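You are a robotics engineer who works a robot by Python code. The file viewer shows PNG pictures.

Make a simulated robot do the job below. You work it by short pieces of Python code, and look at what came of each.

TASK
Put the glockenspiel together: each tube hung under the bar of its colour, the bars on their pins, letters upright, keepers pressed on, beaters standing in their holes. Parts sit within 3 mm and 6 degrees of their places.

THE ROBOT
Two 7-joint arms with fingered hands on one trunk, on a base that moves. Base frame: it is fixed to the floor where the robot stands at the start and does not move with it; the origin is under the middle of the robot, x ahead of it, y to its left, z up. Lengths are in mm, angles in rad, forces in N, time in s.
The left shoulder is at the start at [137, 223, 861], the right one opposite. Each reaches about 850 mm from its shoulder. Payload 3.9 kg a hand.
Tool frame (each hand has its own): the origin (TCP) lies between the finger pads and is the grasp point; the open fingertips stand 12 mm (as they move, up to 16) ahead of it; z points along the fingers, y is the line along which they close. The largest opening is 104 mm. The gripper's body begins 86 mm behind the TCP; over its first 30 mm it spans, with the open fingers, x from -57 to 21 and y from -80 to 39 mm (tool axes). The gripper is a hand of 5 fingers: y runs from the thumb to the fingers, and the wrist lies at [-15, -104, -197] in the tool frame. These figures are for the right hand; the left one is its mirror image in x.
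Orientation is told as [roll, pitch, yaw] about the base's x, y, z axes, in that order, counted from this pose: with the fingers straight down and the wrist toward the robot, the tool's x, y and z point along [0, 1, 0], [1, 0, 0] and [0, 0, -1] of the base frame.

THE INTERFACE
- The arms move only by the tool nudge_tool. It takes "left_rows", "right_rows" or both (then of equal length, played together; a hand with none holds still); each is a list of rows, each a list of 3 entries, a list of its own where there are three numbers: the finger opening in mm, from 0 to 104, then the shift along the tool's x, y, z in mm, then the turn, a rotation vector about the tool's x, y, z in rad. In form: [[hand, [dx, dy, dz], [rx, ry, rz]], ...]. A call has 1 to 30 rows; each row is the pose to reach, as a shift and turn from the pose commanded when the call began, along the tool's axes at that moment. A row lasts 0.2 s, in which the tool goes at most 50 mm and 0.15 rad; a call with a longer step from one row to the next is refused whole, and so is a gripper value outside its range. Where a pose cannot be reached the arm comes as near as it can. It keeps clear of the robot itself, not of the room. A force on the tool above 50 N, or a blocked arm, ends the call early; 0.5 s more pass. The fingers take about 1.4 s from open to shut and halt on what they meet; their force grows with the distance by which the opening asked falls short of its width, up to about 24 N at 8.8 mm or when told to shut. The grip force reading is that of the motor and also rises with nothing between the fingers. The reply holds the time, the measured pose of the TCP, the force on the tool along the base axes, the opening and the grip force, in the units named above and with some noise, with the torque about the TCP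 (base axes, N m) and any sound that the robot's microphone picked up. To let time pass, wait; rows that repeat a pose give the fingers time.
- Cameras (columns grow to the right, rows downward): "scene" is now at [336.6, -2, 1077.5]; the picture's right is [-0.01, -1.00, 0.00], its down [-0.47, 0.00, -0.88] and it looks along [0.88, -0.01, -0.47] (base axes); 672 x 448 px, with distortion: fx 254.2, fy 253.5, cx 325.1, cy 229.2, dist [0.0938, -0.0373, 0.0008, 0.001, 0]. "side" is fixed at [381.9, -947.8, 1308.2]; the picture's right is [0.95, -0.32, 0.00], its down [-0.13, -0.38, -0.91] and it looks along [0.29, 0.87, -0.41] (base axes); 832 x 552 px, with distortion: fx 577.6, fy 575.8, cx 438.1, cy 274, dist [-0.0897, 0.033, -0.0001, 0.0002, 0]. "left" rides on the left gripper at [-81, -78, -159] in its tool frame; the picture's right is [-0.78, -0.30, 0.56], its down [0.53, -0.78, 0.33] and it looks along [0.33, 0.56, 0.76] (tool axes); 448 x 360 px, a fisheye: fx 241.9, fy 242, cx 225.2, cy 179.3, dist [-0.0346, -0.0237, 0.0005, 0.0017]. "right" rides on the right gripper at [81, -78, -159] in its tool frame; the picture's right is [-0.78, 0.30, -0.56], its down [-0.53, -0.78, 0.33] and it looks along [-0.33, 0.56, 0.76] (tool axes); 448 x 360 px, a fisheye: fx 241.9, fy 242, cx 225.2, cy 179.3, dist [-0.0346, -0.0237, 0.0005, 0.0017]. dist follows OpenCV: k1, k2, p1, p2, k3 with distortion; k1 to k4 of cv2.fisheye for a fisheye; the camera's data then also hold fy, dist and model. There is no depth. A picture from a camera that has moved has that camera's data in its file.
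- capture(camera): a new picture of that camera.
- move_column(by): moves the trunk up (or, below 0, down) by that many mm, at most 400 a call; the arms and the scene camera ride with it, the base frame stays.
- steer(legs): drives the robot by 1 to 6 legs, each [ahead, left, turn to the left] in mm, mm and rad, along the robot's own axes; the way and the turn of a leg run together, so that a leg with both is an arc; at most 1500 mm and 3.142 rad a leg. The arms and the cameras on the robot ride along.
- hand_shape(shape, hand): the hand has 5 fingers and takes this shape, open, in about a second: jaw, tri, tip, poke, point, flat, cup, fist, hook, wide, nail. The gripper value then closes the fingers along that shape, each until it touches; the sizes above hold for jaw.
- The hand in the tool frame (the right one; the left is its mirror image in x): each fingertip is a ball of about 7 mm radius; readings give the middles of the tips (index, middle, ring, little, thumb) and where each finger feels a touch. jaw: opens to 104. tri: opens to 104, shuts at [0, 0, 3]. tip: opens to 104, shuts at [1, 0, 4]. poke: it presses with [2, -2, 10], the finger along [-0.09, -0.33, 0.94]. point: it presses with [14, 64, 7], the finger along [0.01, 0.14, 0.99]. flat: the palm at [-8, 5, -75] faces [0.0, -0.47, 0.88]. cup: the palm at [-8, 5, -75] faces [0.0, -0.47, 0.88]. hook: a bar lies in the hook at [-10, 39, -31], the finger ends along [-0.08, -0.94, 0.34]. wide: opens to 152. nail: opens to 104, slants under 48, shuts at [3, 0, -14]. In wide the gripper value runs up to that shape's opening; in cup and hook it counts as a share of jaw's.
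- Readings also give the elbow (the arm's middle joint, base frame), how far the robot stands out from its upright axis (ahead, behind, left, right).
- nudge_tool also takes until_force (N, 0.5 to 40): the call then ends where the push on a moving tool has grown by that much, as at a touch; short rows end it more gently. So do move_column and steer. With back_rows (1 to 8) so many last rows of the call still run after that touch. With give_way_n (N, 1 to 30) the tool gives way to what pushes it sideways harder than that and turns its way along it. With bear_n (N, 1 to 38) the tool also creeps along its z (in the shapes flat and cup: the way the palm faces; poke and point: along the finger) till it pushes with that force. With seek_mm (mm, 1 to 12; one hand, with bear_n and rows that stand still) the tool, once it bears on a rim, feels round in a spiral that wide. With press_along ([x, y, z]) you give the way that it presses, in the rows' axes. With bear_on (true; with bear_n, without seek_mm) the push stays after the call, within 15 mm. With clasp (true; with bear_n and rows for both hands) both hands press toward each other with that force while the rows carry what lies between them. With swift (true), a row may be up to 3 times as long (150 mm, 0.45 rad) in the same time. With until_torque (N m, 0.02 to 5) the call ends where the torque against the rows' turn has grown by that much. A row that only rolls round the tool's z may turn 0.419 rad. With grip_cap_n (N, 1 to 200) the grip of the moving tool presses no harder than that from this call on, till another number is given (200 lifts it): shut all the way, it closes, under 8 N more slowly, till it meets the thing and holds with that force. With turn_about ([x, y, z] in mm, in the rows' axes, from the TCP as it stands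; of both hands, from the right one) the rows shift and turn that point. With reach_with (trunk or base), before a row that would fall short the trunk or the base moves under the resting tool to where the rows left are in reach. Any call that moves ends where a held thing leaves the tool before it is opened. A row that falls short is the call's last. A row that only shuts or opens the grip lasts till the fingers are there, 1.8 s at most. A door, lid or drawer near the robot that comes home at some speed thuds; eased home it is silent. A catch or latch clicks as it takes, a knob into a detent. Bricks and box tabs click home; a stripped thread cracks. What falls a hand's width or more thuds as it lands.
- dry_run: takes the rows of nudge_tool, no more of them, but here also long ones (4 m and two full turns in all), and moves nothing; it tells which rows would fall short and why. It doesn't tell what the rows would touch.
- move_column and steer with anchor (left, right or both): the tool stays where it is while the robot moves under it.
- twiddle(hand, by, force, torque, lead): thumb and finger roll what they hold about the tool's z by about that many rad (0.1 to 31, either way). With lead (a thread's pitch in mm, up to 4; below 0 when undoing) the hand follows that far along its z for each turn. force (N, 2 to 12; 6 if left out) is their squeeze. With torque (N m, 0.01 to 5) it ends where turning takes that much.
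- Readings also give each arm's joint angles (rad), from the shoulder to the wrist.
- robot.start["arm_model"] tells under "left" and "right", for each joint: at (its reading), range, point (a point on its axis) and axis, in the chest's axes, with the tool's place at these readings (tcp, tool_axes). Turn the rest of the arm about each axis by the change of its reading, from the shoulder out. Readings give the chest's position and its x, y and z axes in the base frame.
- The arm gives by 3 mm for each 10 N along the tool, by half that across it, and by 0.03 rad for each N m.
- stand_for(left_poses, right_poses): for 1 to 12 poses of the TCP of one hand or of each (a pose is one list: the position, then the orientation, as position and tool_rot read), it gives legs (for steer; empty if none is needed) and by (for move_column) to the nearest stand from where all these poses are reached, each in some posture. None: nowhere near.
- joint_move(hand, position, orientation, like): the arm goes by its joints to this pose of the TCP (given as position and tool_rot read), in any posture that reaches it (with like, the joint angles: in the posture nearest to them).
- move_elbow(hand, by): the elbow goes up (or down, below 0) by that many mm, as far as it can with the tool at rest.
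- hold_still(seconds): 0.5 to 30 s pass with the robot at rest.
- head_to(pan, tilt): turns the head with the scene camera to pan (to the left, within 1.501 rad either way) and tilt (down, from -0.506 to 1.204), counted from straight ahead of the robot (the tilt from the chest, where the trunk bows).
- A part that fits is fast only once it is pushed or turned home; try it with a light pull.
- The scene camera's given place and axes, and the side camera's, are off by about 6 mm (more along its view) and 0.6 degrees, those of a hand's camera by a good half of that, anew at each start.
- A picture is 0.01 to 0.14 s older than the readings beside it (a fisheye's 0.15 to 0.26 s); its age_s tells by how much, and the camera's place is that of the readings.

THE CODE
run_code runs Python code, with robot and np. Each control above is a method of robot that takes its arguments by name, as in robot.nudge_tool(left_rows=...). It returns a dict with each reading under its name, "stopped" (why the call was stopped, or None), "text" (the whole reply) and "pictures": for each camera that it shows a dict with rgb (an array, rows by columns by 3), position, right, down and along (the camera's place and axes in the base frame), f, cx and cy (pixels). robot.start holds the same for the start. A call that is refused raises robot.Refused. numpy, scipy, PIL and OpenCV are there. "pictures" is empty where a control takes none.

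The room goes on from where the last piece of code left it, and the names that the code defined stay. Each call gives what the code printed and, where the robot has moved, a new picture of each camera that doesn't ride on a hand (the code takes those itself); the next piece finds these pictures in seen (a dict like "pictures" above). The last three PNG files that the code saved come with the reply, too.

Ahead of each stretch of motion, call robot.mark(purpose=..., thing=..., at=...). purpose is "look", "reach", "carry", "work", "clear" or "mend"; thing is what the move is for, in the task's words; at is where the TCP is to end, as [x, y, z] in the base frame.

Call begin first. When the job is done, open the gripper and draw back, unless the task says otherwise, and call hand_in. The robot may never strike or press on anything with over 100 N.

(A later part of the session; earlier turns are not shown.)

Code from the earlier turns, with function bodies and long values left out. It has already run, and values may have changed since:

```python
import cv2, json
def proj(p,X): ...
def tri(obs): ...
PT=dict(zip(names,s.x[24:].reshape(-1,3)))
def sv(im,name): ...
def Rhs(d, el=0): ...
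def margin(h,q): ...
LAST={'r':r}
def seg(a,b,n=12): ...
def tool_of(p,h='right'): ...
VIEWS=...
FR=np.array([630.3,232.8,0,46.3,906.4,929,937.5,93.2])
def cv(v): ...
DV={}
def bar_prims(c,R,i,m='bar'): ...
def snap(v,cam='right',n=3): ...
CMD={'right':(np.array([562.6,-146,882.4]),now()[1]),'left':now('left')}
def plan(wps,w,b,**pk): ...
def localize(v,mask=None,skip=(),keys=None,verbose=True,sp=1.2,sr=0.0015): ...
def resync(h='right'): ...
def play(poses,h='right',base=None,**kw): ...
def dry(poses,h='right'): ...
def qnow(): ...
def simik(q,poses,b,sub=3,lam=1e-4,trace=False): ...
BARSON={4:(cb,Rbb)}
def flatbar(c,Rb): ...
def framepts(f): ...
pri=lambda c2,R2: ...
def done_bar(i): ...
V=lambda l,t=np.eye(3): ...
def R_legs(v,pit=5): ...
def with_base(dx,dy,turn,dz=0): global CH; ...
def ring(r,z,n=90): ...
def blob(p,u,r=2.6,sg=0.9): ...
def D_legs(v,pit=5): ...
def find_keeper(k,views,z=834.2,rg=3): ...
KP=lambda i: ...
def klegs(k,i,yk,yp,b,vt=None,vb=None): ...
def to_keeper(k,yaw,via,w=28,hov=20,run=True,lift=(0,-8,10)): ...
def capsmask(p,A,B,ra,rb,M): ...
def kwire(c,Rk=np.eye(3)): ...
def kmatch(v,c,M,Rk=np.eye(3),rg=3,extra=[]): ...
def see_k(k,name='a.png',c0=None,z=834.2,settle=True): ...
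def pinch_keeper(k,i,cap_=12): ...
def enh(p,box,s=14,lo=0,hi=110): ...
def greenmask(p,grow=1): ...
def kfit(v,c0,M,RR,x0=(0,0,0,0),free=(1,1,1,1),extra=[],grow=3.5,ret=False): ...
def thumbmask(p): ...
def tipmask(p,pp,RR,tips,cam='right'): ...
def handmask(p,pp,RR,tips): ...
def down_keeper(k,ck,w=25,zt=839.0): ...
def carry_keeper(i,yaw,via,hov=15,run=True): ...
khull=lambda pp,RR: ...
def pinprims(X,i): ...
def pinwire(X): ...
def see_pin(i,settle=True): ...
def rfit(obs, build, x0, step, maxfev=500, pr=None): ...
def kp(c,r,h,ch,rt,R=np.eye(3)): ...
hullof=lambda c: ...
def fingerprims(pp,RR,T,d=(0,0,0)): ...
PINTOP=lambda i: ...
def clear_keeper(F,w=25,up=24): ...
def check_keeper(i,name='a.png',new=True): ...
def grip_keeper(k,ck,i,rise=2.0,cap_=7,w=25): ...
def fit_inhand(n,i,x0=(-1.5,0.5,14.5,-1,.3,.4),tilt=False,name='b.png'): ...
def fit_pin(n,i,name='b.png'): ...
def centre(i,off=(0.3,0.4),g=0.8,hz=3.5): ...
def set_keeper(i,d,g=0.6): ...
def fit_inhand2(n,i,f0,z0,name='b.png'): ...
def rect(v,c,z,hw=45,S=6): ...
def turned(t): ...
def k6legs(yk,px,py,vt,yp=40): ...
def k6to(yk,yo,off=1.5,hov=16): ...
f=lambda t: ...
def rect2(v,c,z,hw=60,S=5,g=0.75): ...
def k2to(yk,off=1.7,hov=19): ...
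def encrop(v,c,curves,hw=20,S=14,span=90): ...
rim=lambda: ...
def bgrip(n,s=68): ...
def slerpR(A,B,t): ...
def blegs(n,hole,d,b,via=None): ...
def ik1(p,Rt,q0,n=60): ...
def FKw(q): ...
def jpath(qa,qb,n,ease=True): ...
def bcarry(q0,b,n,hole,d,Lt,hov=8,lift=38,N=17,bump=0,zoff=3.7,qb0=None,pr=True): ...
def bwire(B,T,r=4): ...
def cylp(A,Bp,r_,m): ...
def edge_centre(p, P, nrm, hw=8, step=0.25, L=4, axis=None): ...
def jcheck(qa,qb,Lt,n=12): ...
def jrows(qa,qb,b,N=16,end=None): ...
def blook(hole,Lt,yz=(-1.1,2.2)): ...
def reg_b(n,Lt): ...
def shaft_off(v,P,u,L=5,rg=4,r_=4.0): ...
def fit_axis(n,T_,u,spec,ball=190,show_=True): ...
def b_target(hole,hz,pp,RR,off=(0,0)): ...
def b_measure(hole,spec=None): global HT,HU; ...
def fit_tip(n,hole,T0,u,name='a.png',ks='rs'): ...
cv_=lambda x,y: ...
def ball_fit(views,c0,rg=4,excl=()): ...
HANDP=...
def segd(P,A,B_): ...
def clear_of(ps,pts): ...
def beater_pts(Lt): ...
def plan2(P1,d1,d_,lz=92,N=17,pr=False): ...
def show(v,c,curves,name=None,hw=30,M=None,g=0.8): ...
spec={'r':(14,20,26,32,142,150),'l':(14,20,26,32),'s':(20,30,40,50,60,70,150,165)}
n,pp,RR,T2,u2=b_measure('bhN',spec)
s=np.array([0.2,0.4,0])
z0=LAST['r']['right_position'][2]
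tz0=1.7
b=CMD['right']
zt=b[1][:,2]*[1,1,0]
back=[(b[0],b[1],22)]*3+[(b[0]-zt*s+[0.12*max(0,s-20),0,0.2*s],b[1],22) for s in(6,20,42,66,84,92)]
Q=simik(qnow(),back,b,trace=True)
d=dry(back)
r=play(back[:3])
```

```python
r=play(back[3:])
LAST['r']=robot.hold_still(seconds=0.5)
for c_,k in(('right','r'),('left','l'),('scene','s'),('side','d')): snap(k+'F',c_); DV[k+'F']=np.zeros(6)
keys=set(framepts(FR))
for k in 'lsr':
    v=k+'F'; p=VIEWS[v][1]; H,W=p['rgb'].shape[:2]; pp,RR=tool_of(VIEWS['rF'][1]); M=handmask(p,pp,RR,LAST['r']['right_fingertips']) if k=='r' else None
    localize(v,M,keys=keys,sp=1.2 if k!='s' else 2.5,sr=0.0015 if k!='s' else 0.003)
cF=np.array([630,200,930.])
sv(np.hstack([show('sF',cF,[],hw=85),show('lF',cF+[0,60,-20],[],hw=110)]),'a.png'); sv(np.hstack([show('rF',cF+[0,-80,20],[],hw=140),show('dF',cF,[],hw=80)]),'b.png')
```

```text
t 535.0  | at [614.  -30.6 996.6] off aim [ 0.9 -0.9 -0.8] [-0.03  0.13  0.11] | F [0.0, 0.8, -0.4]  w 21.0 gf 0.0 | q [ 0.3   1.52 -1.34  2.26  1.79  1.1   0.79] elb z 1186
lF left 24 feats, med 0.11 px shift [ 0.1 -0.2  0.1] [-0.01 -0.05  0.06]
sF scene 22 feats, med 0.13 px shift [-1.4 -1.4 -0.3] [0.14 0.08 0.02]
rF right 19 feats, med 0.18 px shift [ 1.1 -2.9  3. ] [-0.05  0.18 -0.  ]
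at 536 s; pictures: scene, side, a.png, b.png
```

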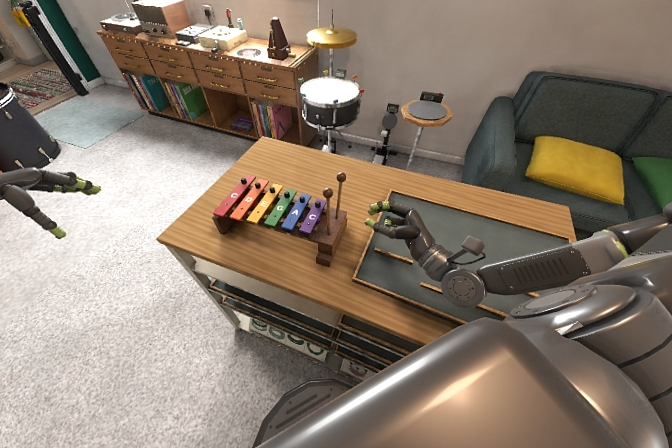

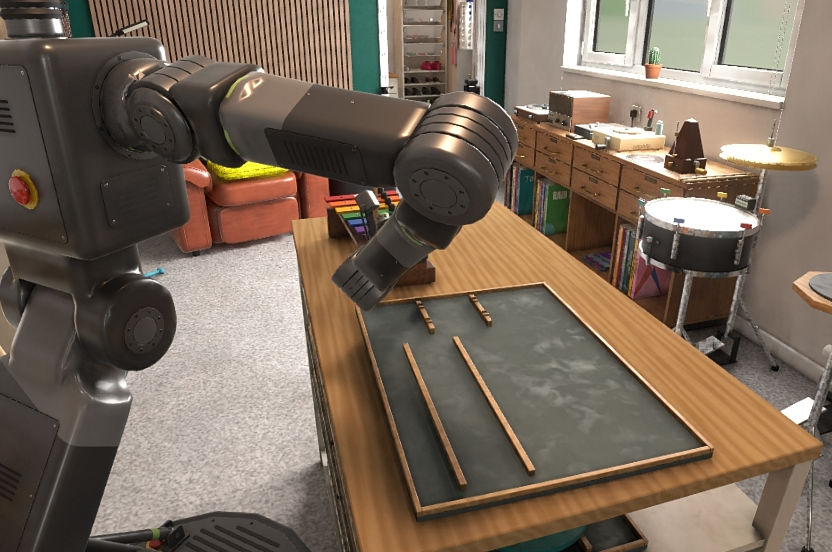

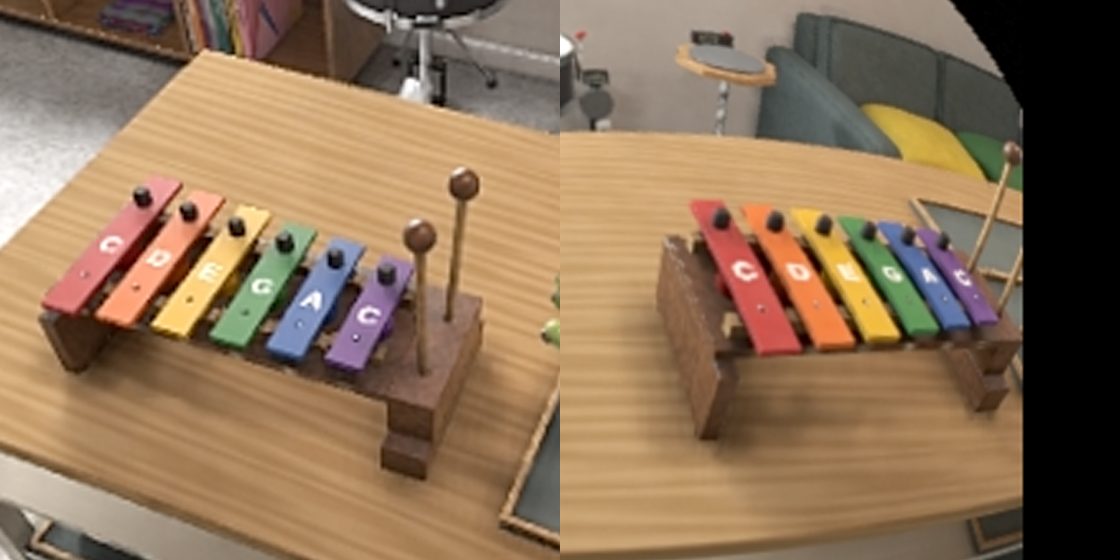

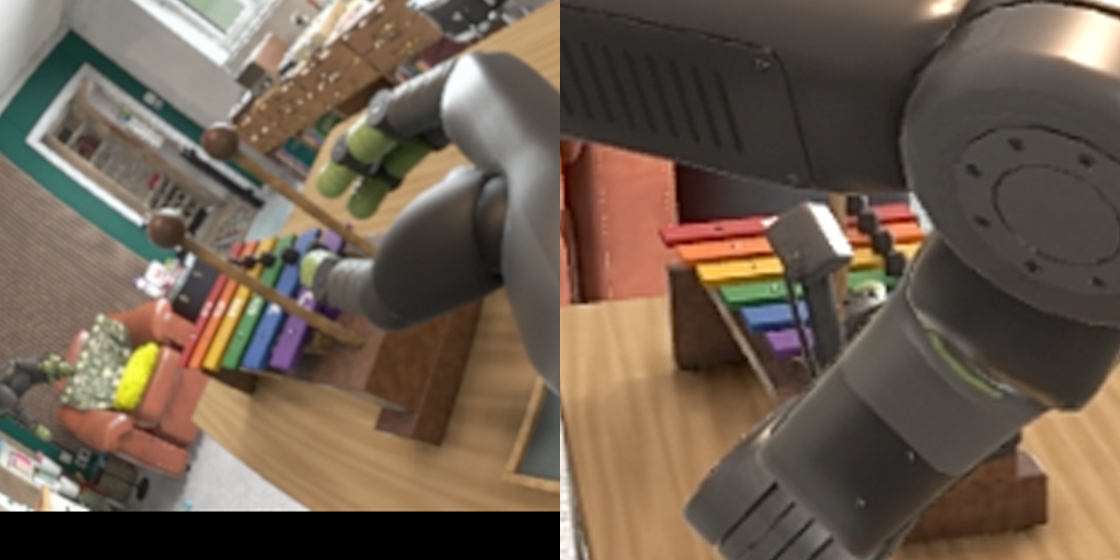

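```python
res={}
for hole,spec_ in(('bhF',{'r':(50,60,95,105,118),'l':(15,25,35,50,65,100,115),'s':(12,25,40,55,70,85,100,115)}),('bhN',{'r':(12,22,32,45,60,100,115),'l':(12,20,28),'s':(15,30,45,60,75,90,105,118)})):
    for k in 'rls': VIEWS[k+'b999']=VIEWS[k+'F']; DV[k+'b999']=DV[k+'F']
    T2,u2=PT[hole].copy(),np.array([0,-0.025 if hole=='bhF' else 0.01,1.])
    for it in range(2): T2,u2=fit_axis(999,T2,u2/np.linalg.norm(u2),spec_)
    res[hole]=(T2,u2); print(hole,'axis at deck minus hole',(T2-PT[hole]).round(1),'lean %.1f deg'%np.degrees(np.arccos(u2[2])))
ims=[]
for hole in res:
    T2,u2=res[hole]; Bc=T2+u2*141.6; row=[]
    for v,hw in(('rF',22),('sF',12)):
        p=cv(v)[1]; dv=Bc-p['position']; dv/=np.linalg.norm(dv); e1=np.cross(dv,[0,0,1.]); e1/=np.linalg.norm(e1); e2=np.cross(dv,e1); th=np.linspace(0,2*np.pi,20,endpoint=False)
        row.append(cv2.resize(show(v,Bc,[Bc+11.3*(np.cos(th)[:,None]*e1+np.sin(th)[:,None]*e2)],hw=hw),(400,400)))
    ims+=row
sv(np.hstack(ims),'a.png')
for i in range(1,7):
    c=np.r_[PINTOP(i)[:2],932.2]; env=bar_prims(*flatbar(*BARSON[i-1]),i-1); ob=[]
    for v in('lF','sF'):
        m=kmatch(v,c,None,rg=1,extra=env)
        if m: ob.append((cv(v)[1],m[0]))
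    print('keeper',i,'minus nominal',(tri(ob)[0]-c).round(1) if len(ob)>1 else len(ob))
```

```text
rb999 w [ 0.9  -0.45 -0.01] 50:+2.4(0.01,101) 60:+0.2(0.14,54) 95:+2.6(0.01,38) 105:-0.5(0.08,38) 118:-1.3(0.03,81)
lb999 w [-0.79 -0.61 -0.02] 15:+0.4(0.06,18) 25:+0.2(0.06,34) 35:+0.2(0.07,36) 50:+0.4(0.07,43) 65:+0.5(0.06,43) 100:-0.1(0.07,16) 115:+0.4(0.04,89)
sb999 w [ 0.26 -0.97 -0.02] 12:+3.3(0.03,75) 25:-1.3(0.06,65) 40:+3.4(0.03,155) 55:+3.8(0.05,153) 70:+4.0(0.02,125) 85:+4.0(0.03,132) 100:+4.0(0.02,124) 115:+4.0(0.03,150)
tip [664.24  62.41 902.25] +- [0.75 0.91] tilt deg [-1.72  0.68] res rms 2.91
rb999 w [ 0.9  -0.43  0.03] 50:+0.3(0.00,106) 60:+1.5(0.09,82) 95:+2.5(0.01,37) 105:+0.2(0.08,37) 118:-0.2(0.04,74)
lb999 w [-0.8  -0.61 -0.02] 15:+0.0(0.06,22) 25:-0.1(0.07,34) 35:-0.1(0.07,38) 50:+0.1(0.07,45) 65:+0.1(0.05,38) 100:-0.5(0.07,14) 115:-0.1(0.04,88)
sb999 w [ 0.3  -0.95  0.02] 12:-0.7(0.05,85) 25:-0.5(0.06,94) 40:+0.7(0.02,160) 55:+1.8(0.06,148) 70:+2.6(0.02,122) 85:+3.5(0.03,127) 100:+4.0(0.02,122) 115:+4.0(0.04,147)
tip [664.6   62.13 902.25] +- [0.54 0.68] tilt deg [-1.79  0.62] res rms 2.34
bhF axis at deck minus hole [ 3.  -4.2  0. ] lean 1.9 deg
rb999 w [ 0.97 -0.25  0.  ] 12:+1.3(0.02,12) 22:+1.3(0.02,52) 32:+1.3(0.01,75) 45:+1.5(0.05,49) 60:+1.6(0.12,66) 100:+1.5(0.04,39) 115:+2.6(0.04,26)
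lb999 w [-0.84 -0.54  0.01] 12:-1.2(0.05,8) 20:-1.2(0.09,30) 28:-1.4(0.04,38)
sb999 w [ 0.34 -0.94  0.01] 15:+0.0(0.02,30) 30:+0.0(0.04,11) 45:-2.0(0.01,26) 60:-2.3(0.05,25) 75:-2.1(0.00,73) 90:-3.1(0.01,19) 105:-3.7(0.04,41) 118:-2.6(0.01,138)
tip [602.52  65.47 902.25] +- [0.38 0.57] tilt deg [1.27 3.43] res rms 0.99
rb999 w [ 0.97 -0.26 -0.01] 12:-0.1(0.01,10) 22:+0.0(0.02,54) 32:+0.0(0.01,77) 45:+0.1(0.05,53) 60:+0.1(0.03,69) 100:+2.8(0.28,30) 115:+0.9(0.04,23)
lb999 w [-0.82 -0.56  0.05] 12:+0.0(0.06,8) 20:+0.3(0.10,27) 28:+0.5(0.04,38)
sb999 w [ 0.38 -0.92  0.05] 15:-0.1(0.02,31) 30:+0.7(0.03,6) 45:-0.8(0.01,30) 60:-0.8(0.05,23) 75:-0.1(0.01,81) 90:-1.7(0.07,55) 105:+0.0(0.07,101) 118:+2.5(0.04,160)
tip [602.09  65.51 902.25] +- [0.32 0.58] tilt deg [2.03 3.73] res rms 2.05
bhN axis at deck minus hole [ 0.5 -0.4  0. ] lean 4.3 deg
keeper 1 minus nominal [ 0.7 -0.3  0.4]
keeper 2 minus nominal [ 0.3 -0.6  0.6]
keeper 3 minus nominal [ 0.5 -0.3  0.5]
keeper 4 minus nominal [ 1.2  0.1 -0.3]
keeper 5 minus nominal [ 1.3 -0.2 -0.7]
keeper 6 minus nominal [ 1.3 -0.2 -0.6]
at 536 s; pictures: a.png
```

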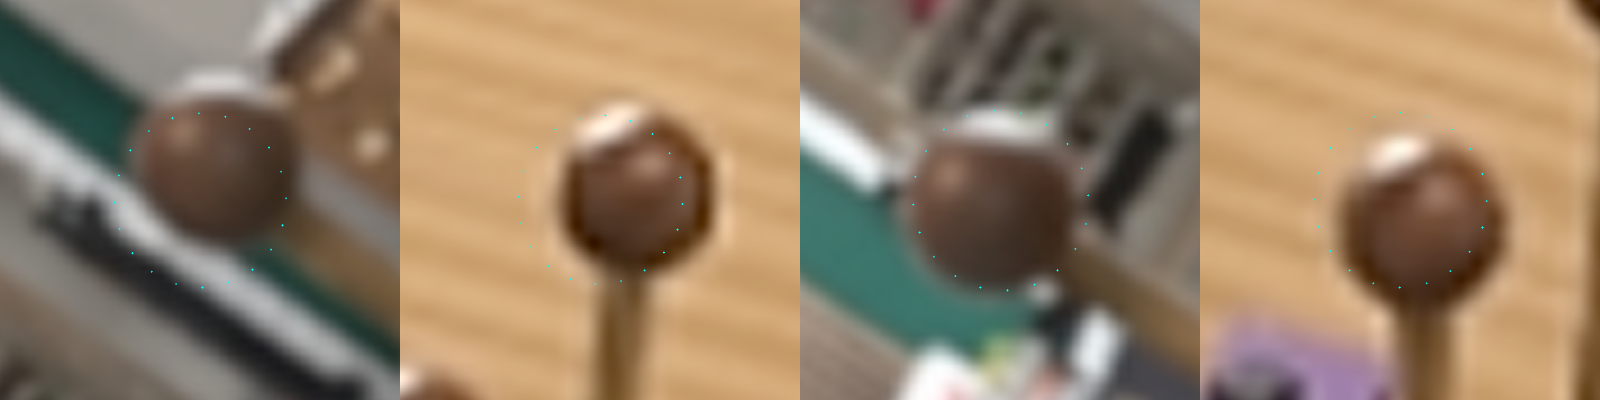

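```python
offs={'bhF':{'rF':(1.5,-4.4),'sF':(2.3,-0.6)},'bhN':{'rF':(-0.9,0.2),'sF':(1.45,1.45)}}; BALL={}
for hole in res:
    T2,u2=res[hole]; Bc=T2+u2*141.6; X=tri([(cv(v)[1],proj(cv(v)[1],Bc)[0]+o) for v,o in offs[hole].items()])[0]; BALL[hole]=X; d=X-PT[hole]; print(hole,X.round(1),d.round(1),'lean about mouth %.1f'%np.degrees(np.arctan2(np.hypot(*d[:2]),d[2])))
def ring(v,Bc,r_=11.3):
    p=cv(v)[1]; dv=Bc-p['position']; dv/=np.linalg.norm(dv); e1=np.cross(dv,[0,0,1.]); e1/=np.linalg.norm(e1); e2=np.cross(dv,e1); th=np.linspace(0,2*np.pi,24,endpoint=False); return Bc+r_*(np.cos(th)[:,None]*e1+np.sin(th)[:,None]*e2)
X=BALL['bhF']; vert=lambda h_:[seg(PT[h_],PT[h_]+[0,0,142])]
sv(np.hstack([show('d203',X-[0,0,50],[ring('d203',X)]+vert('bhF'),hw=45),show('lF',X-[0,0,60],[ring('lF',X)]+vert('bhF'),hw=40),show('sF',X-[30,0,70],[ring('sF',X),ring('sF',BALL['bhN'])]+vert('bhF')+vert('bhN'),hw=36)]),'a.png')
```

```text
bhF [ 663.2   58.9 1045.2] [  1.6  -7.4 142.9] lean about mouth 3.0
bhN [ 604.4   70.  1044.2] [  2.8   4.2 142. ] lean about mouth 2.0
at 536 s; pictures: a.png
```

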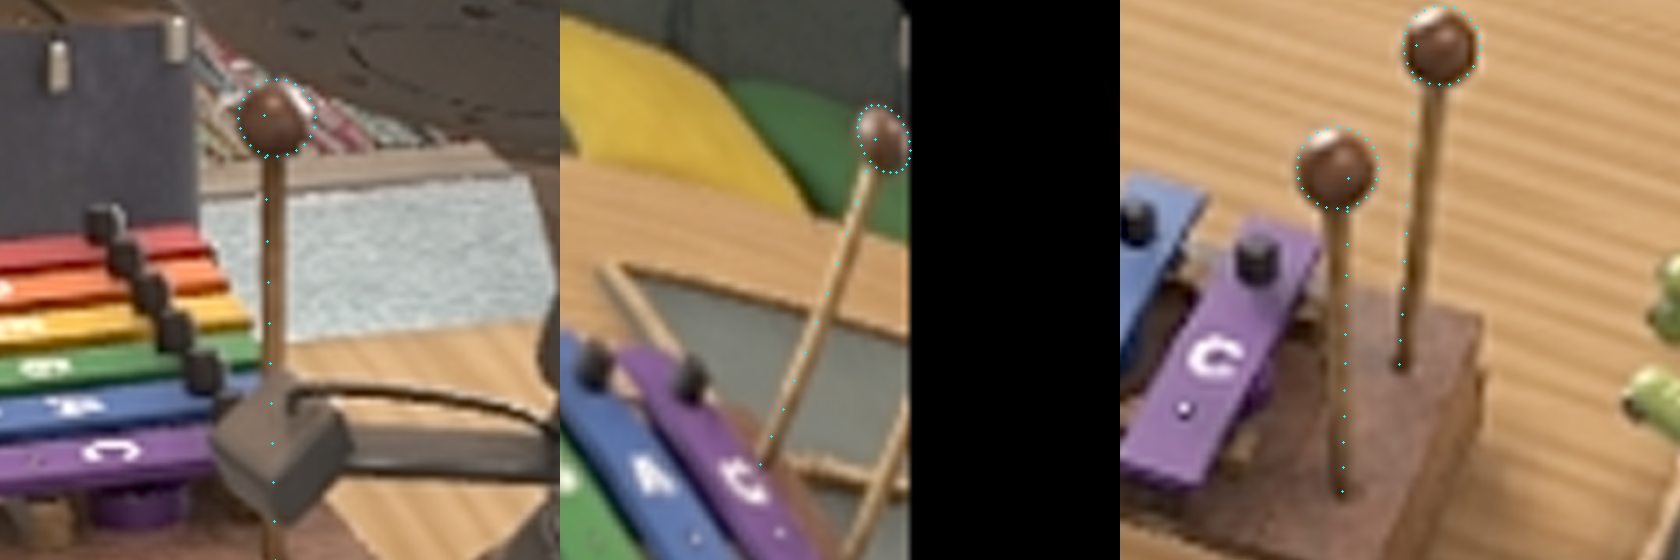

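```python
resync(); b=CMD['right']
out=plan([(b[0]+[35,-70,25],Rhs(100))],104,b,n=6); Q=simik(qnow(),out,b,trace=True); print(Q[-1].round(2),margin('right',Q[-1]).min().round(2)); d=dry(out); print(d); assert d.startswith('every')
robot.mark(purpose='clear',thing='glockenspiel',at=out[-1][0].round(1).tolist()); r=play(out)
r=robot.hold_still(seconds=1.0); LAST['r']=r; print(r['right_grip_width'],r['left_grip_width'],r.get('right_touch'),r['right_mean force'],r['left_mean force'])
snap('sG','scene'); snap('lG','left'); snap('dG','side')
for v in('sG','lG','dG'): DV[v]=np.zeros(6)
sv(np.hstack([show('sG',[630,290,915.],[],hw=45,g=0.7),show('sG',[630,140,940.],[],hw=48,g=0.7),show('dG',[630,150,930.],[],hw=75)]),'a.png')
```

```text
[ 0.28  1.78 -1.36  2.12  1.47  1.05  1.34] 0.4
every row is in reach
t 537.2  | at [ 647.2 -100.3 1022.1] off aim [-2.   0.1  0.3] [ 0.    0.24 -0.06] | F [-0.4, 0.3, -0.1]  w 102.8 gf 0.1 | q [ 0.26  1.79 -1.35  2.13  1.47  1.06  1.34] elb z 1271
102.8 103.7 None [0.1, 0.24, -0.02] [0.18, 0.05, 0.21]
at 538 s; pictures: scene, side, a.png
```

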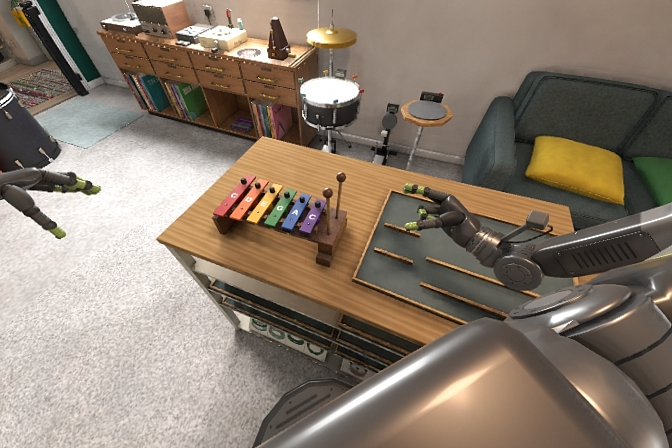

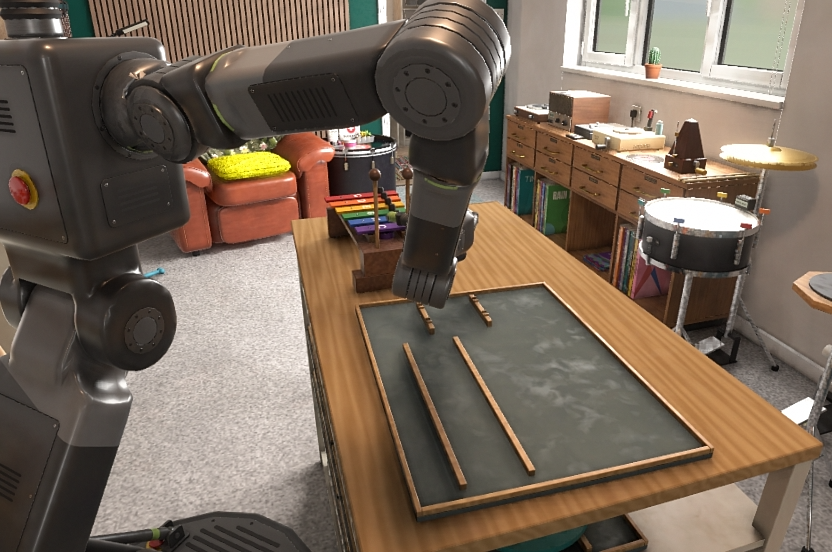

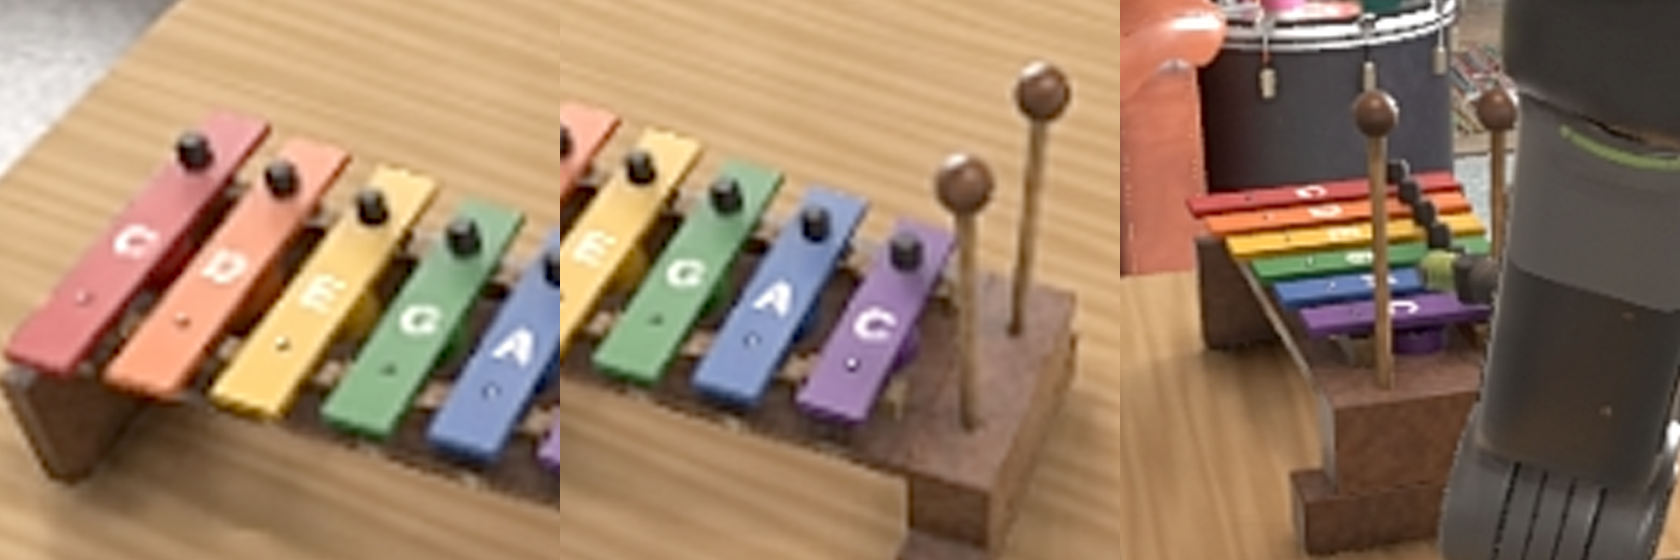

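Request:
hand_in()

```text
Handed in.
```

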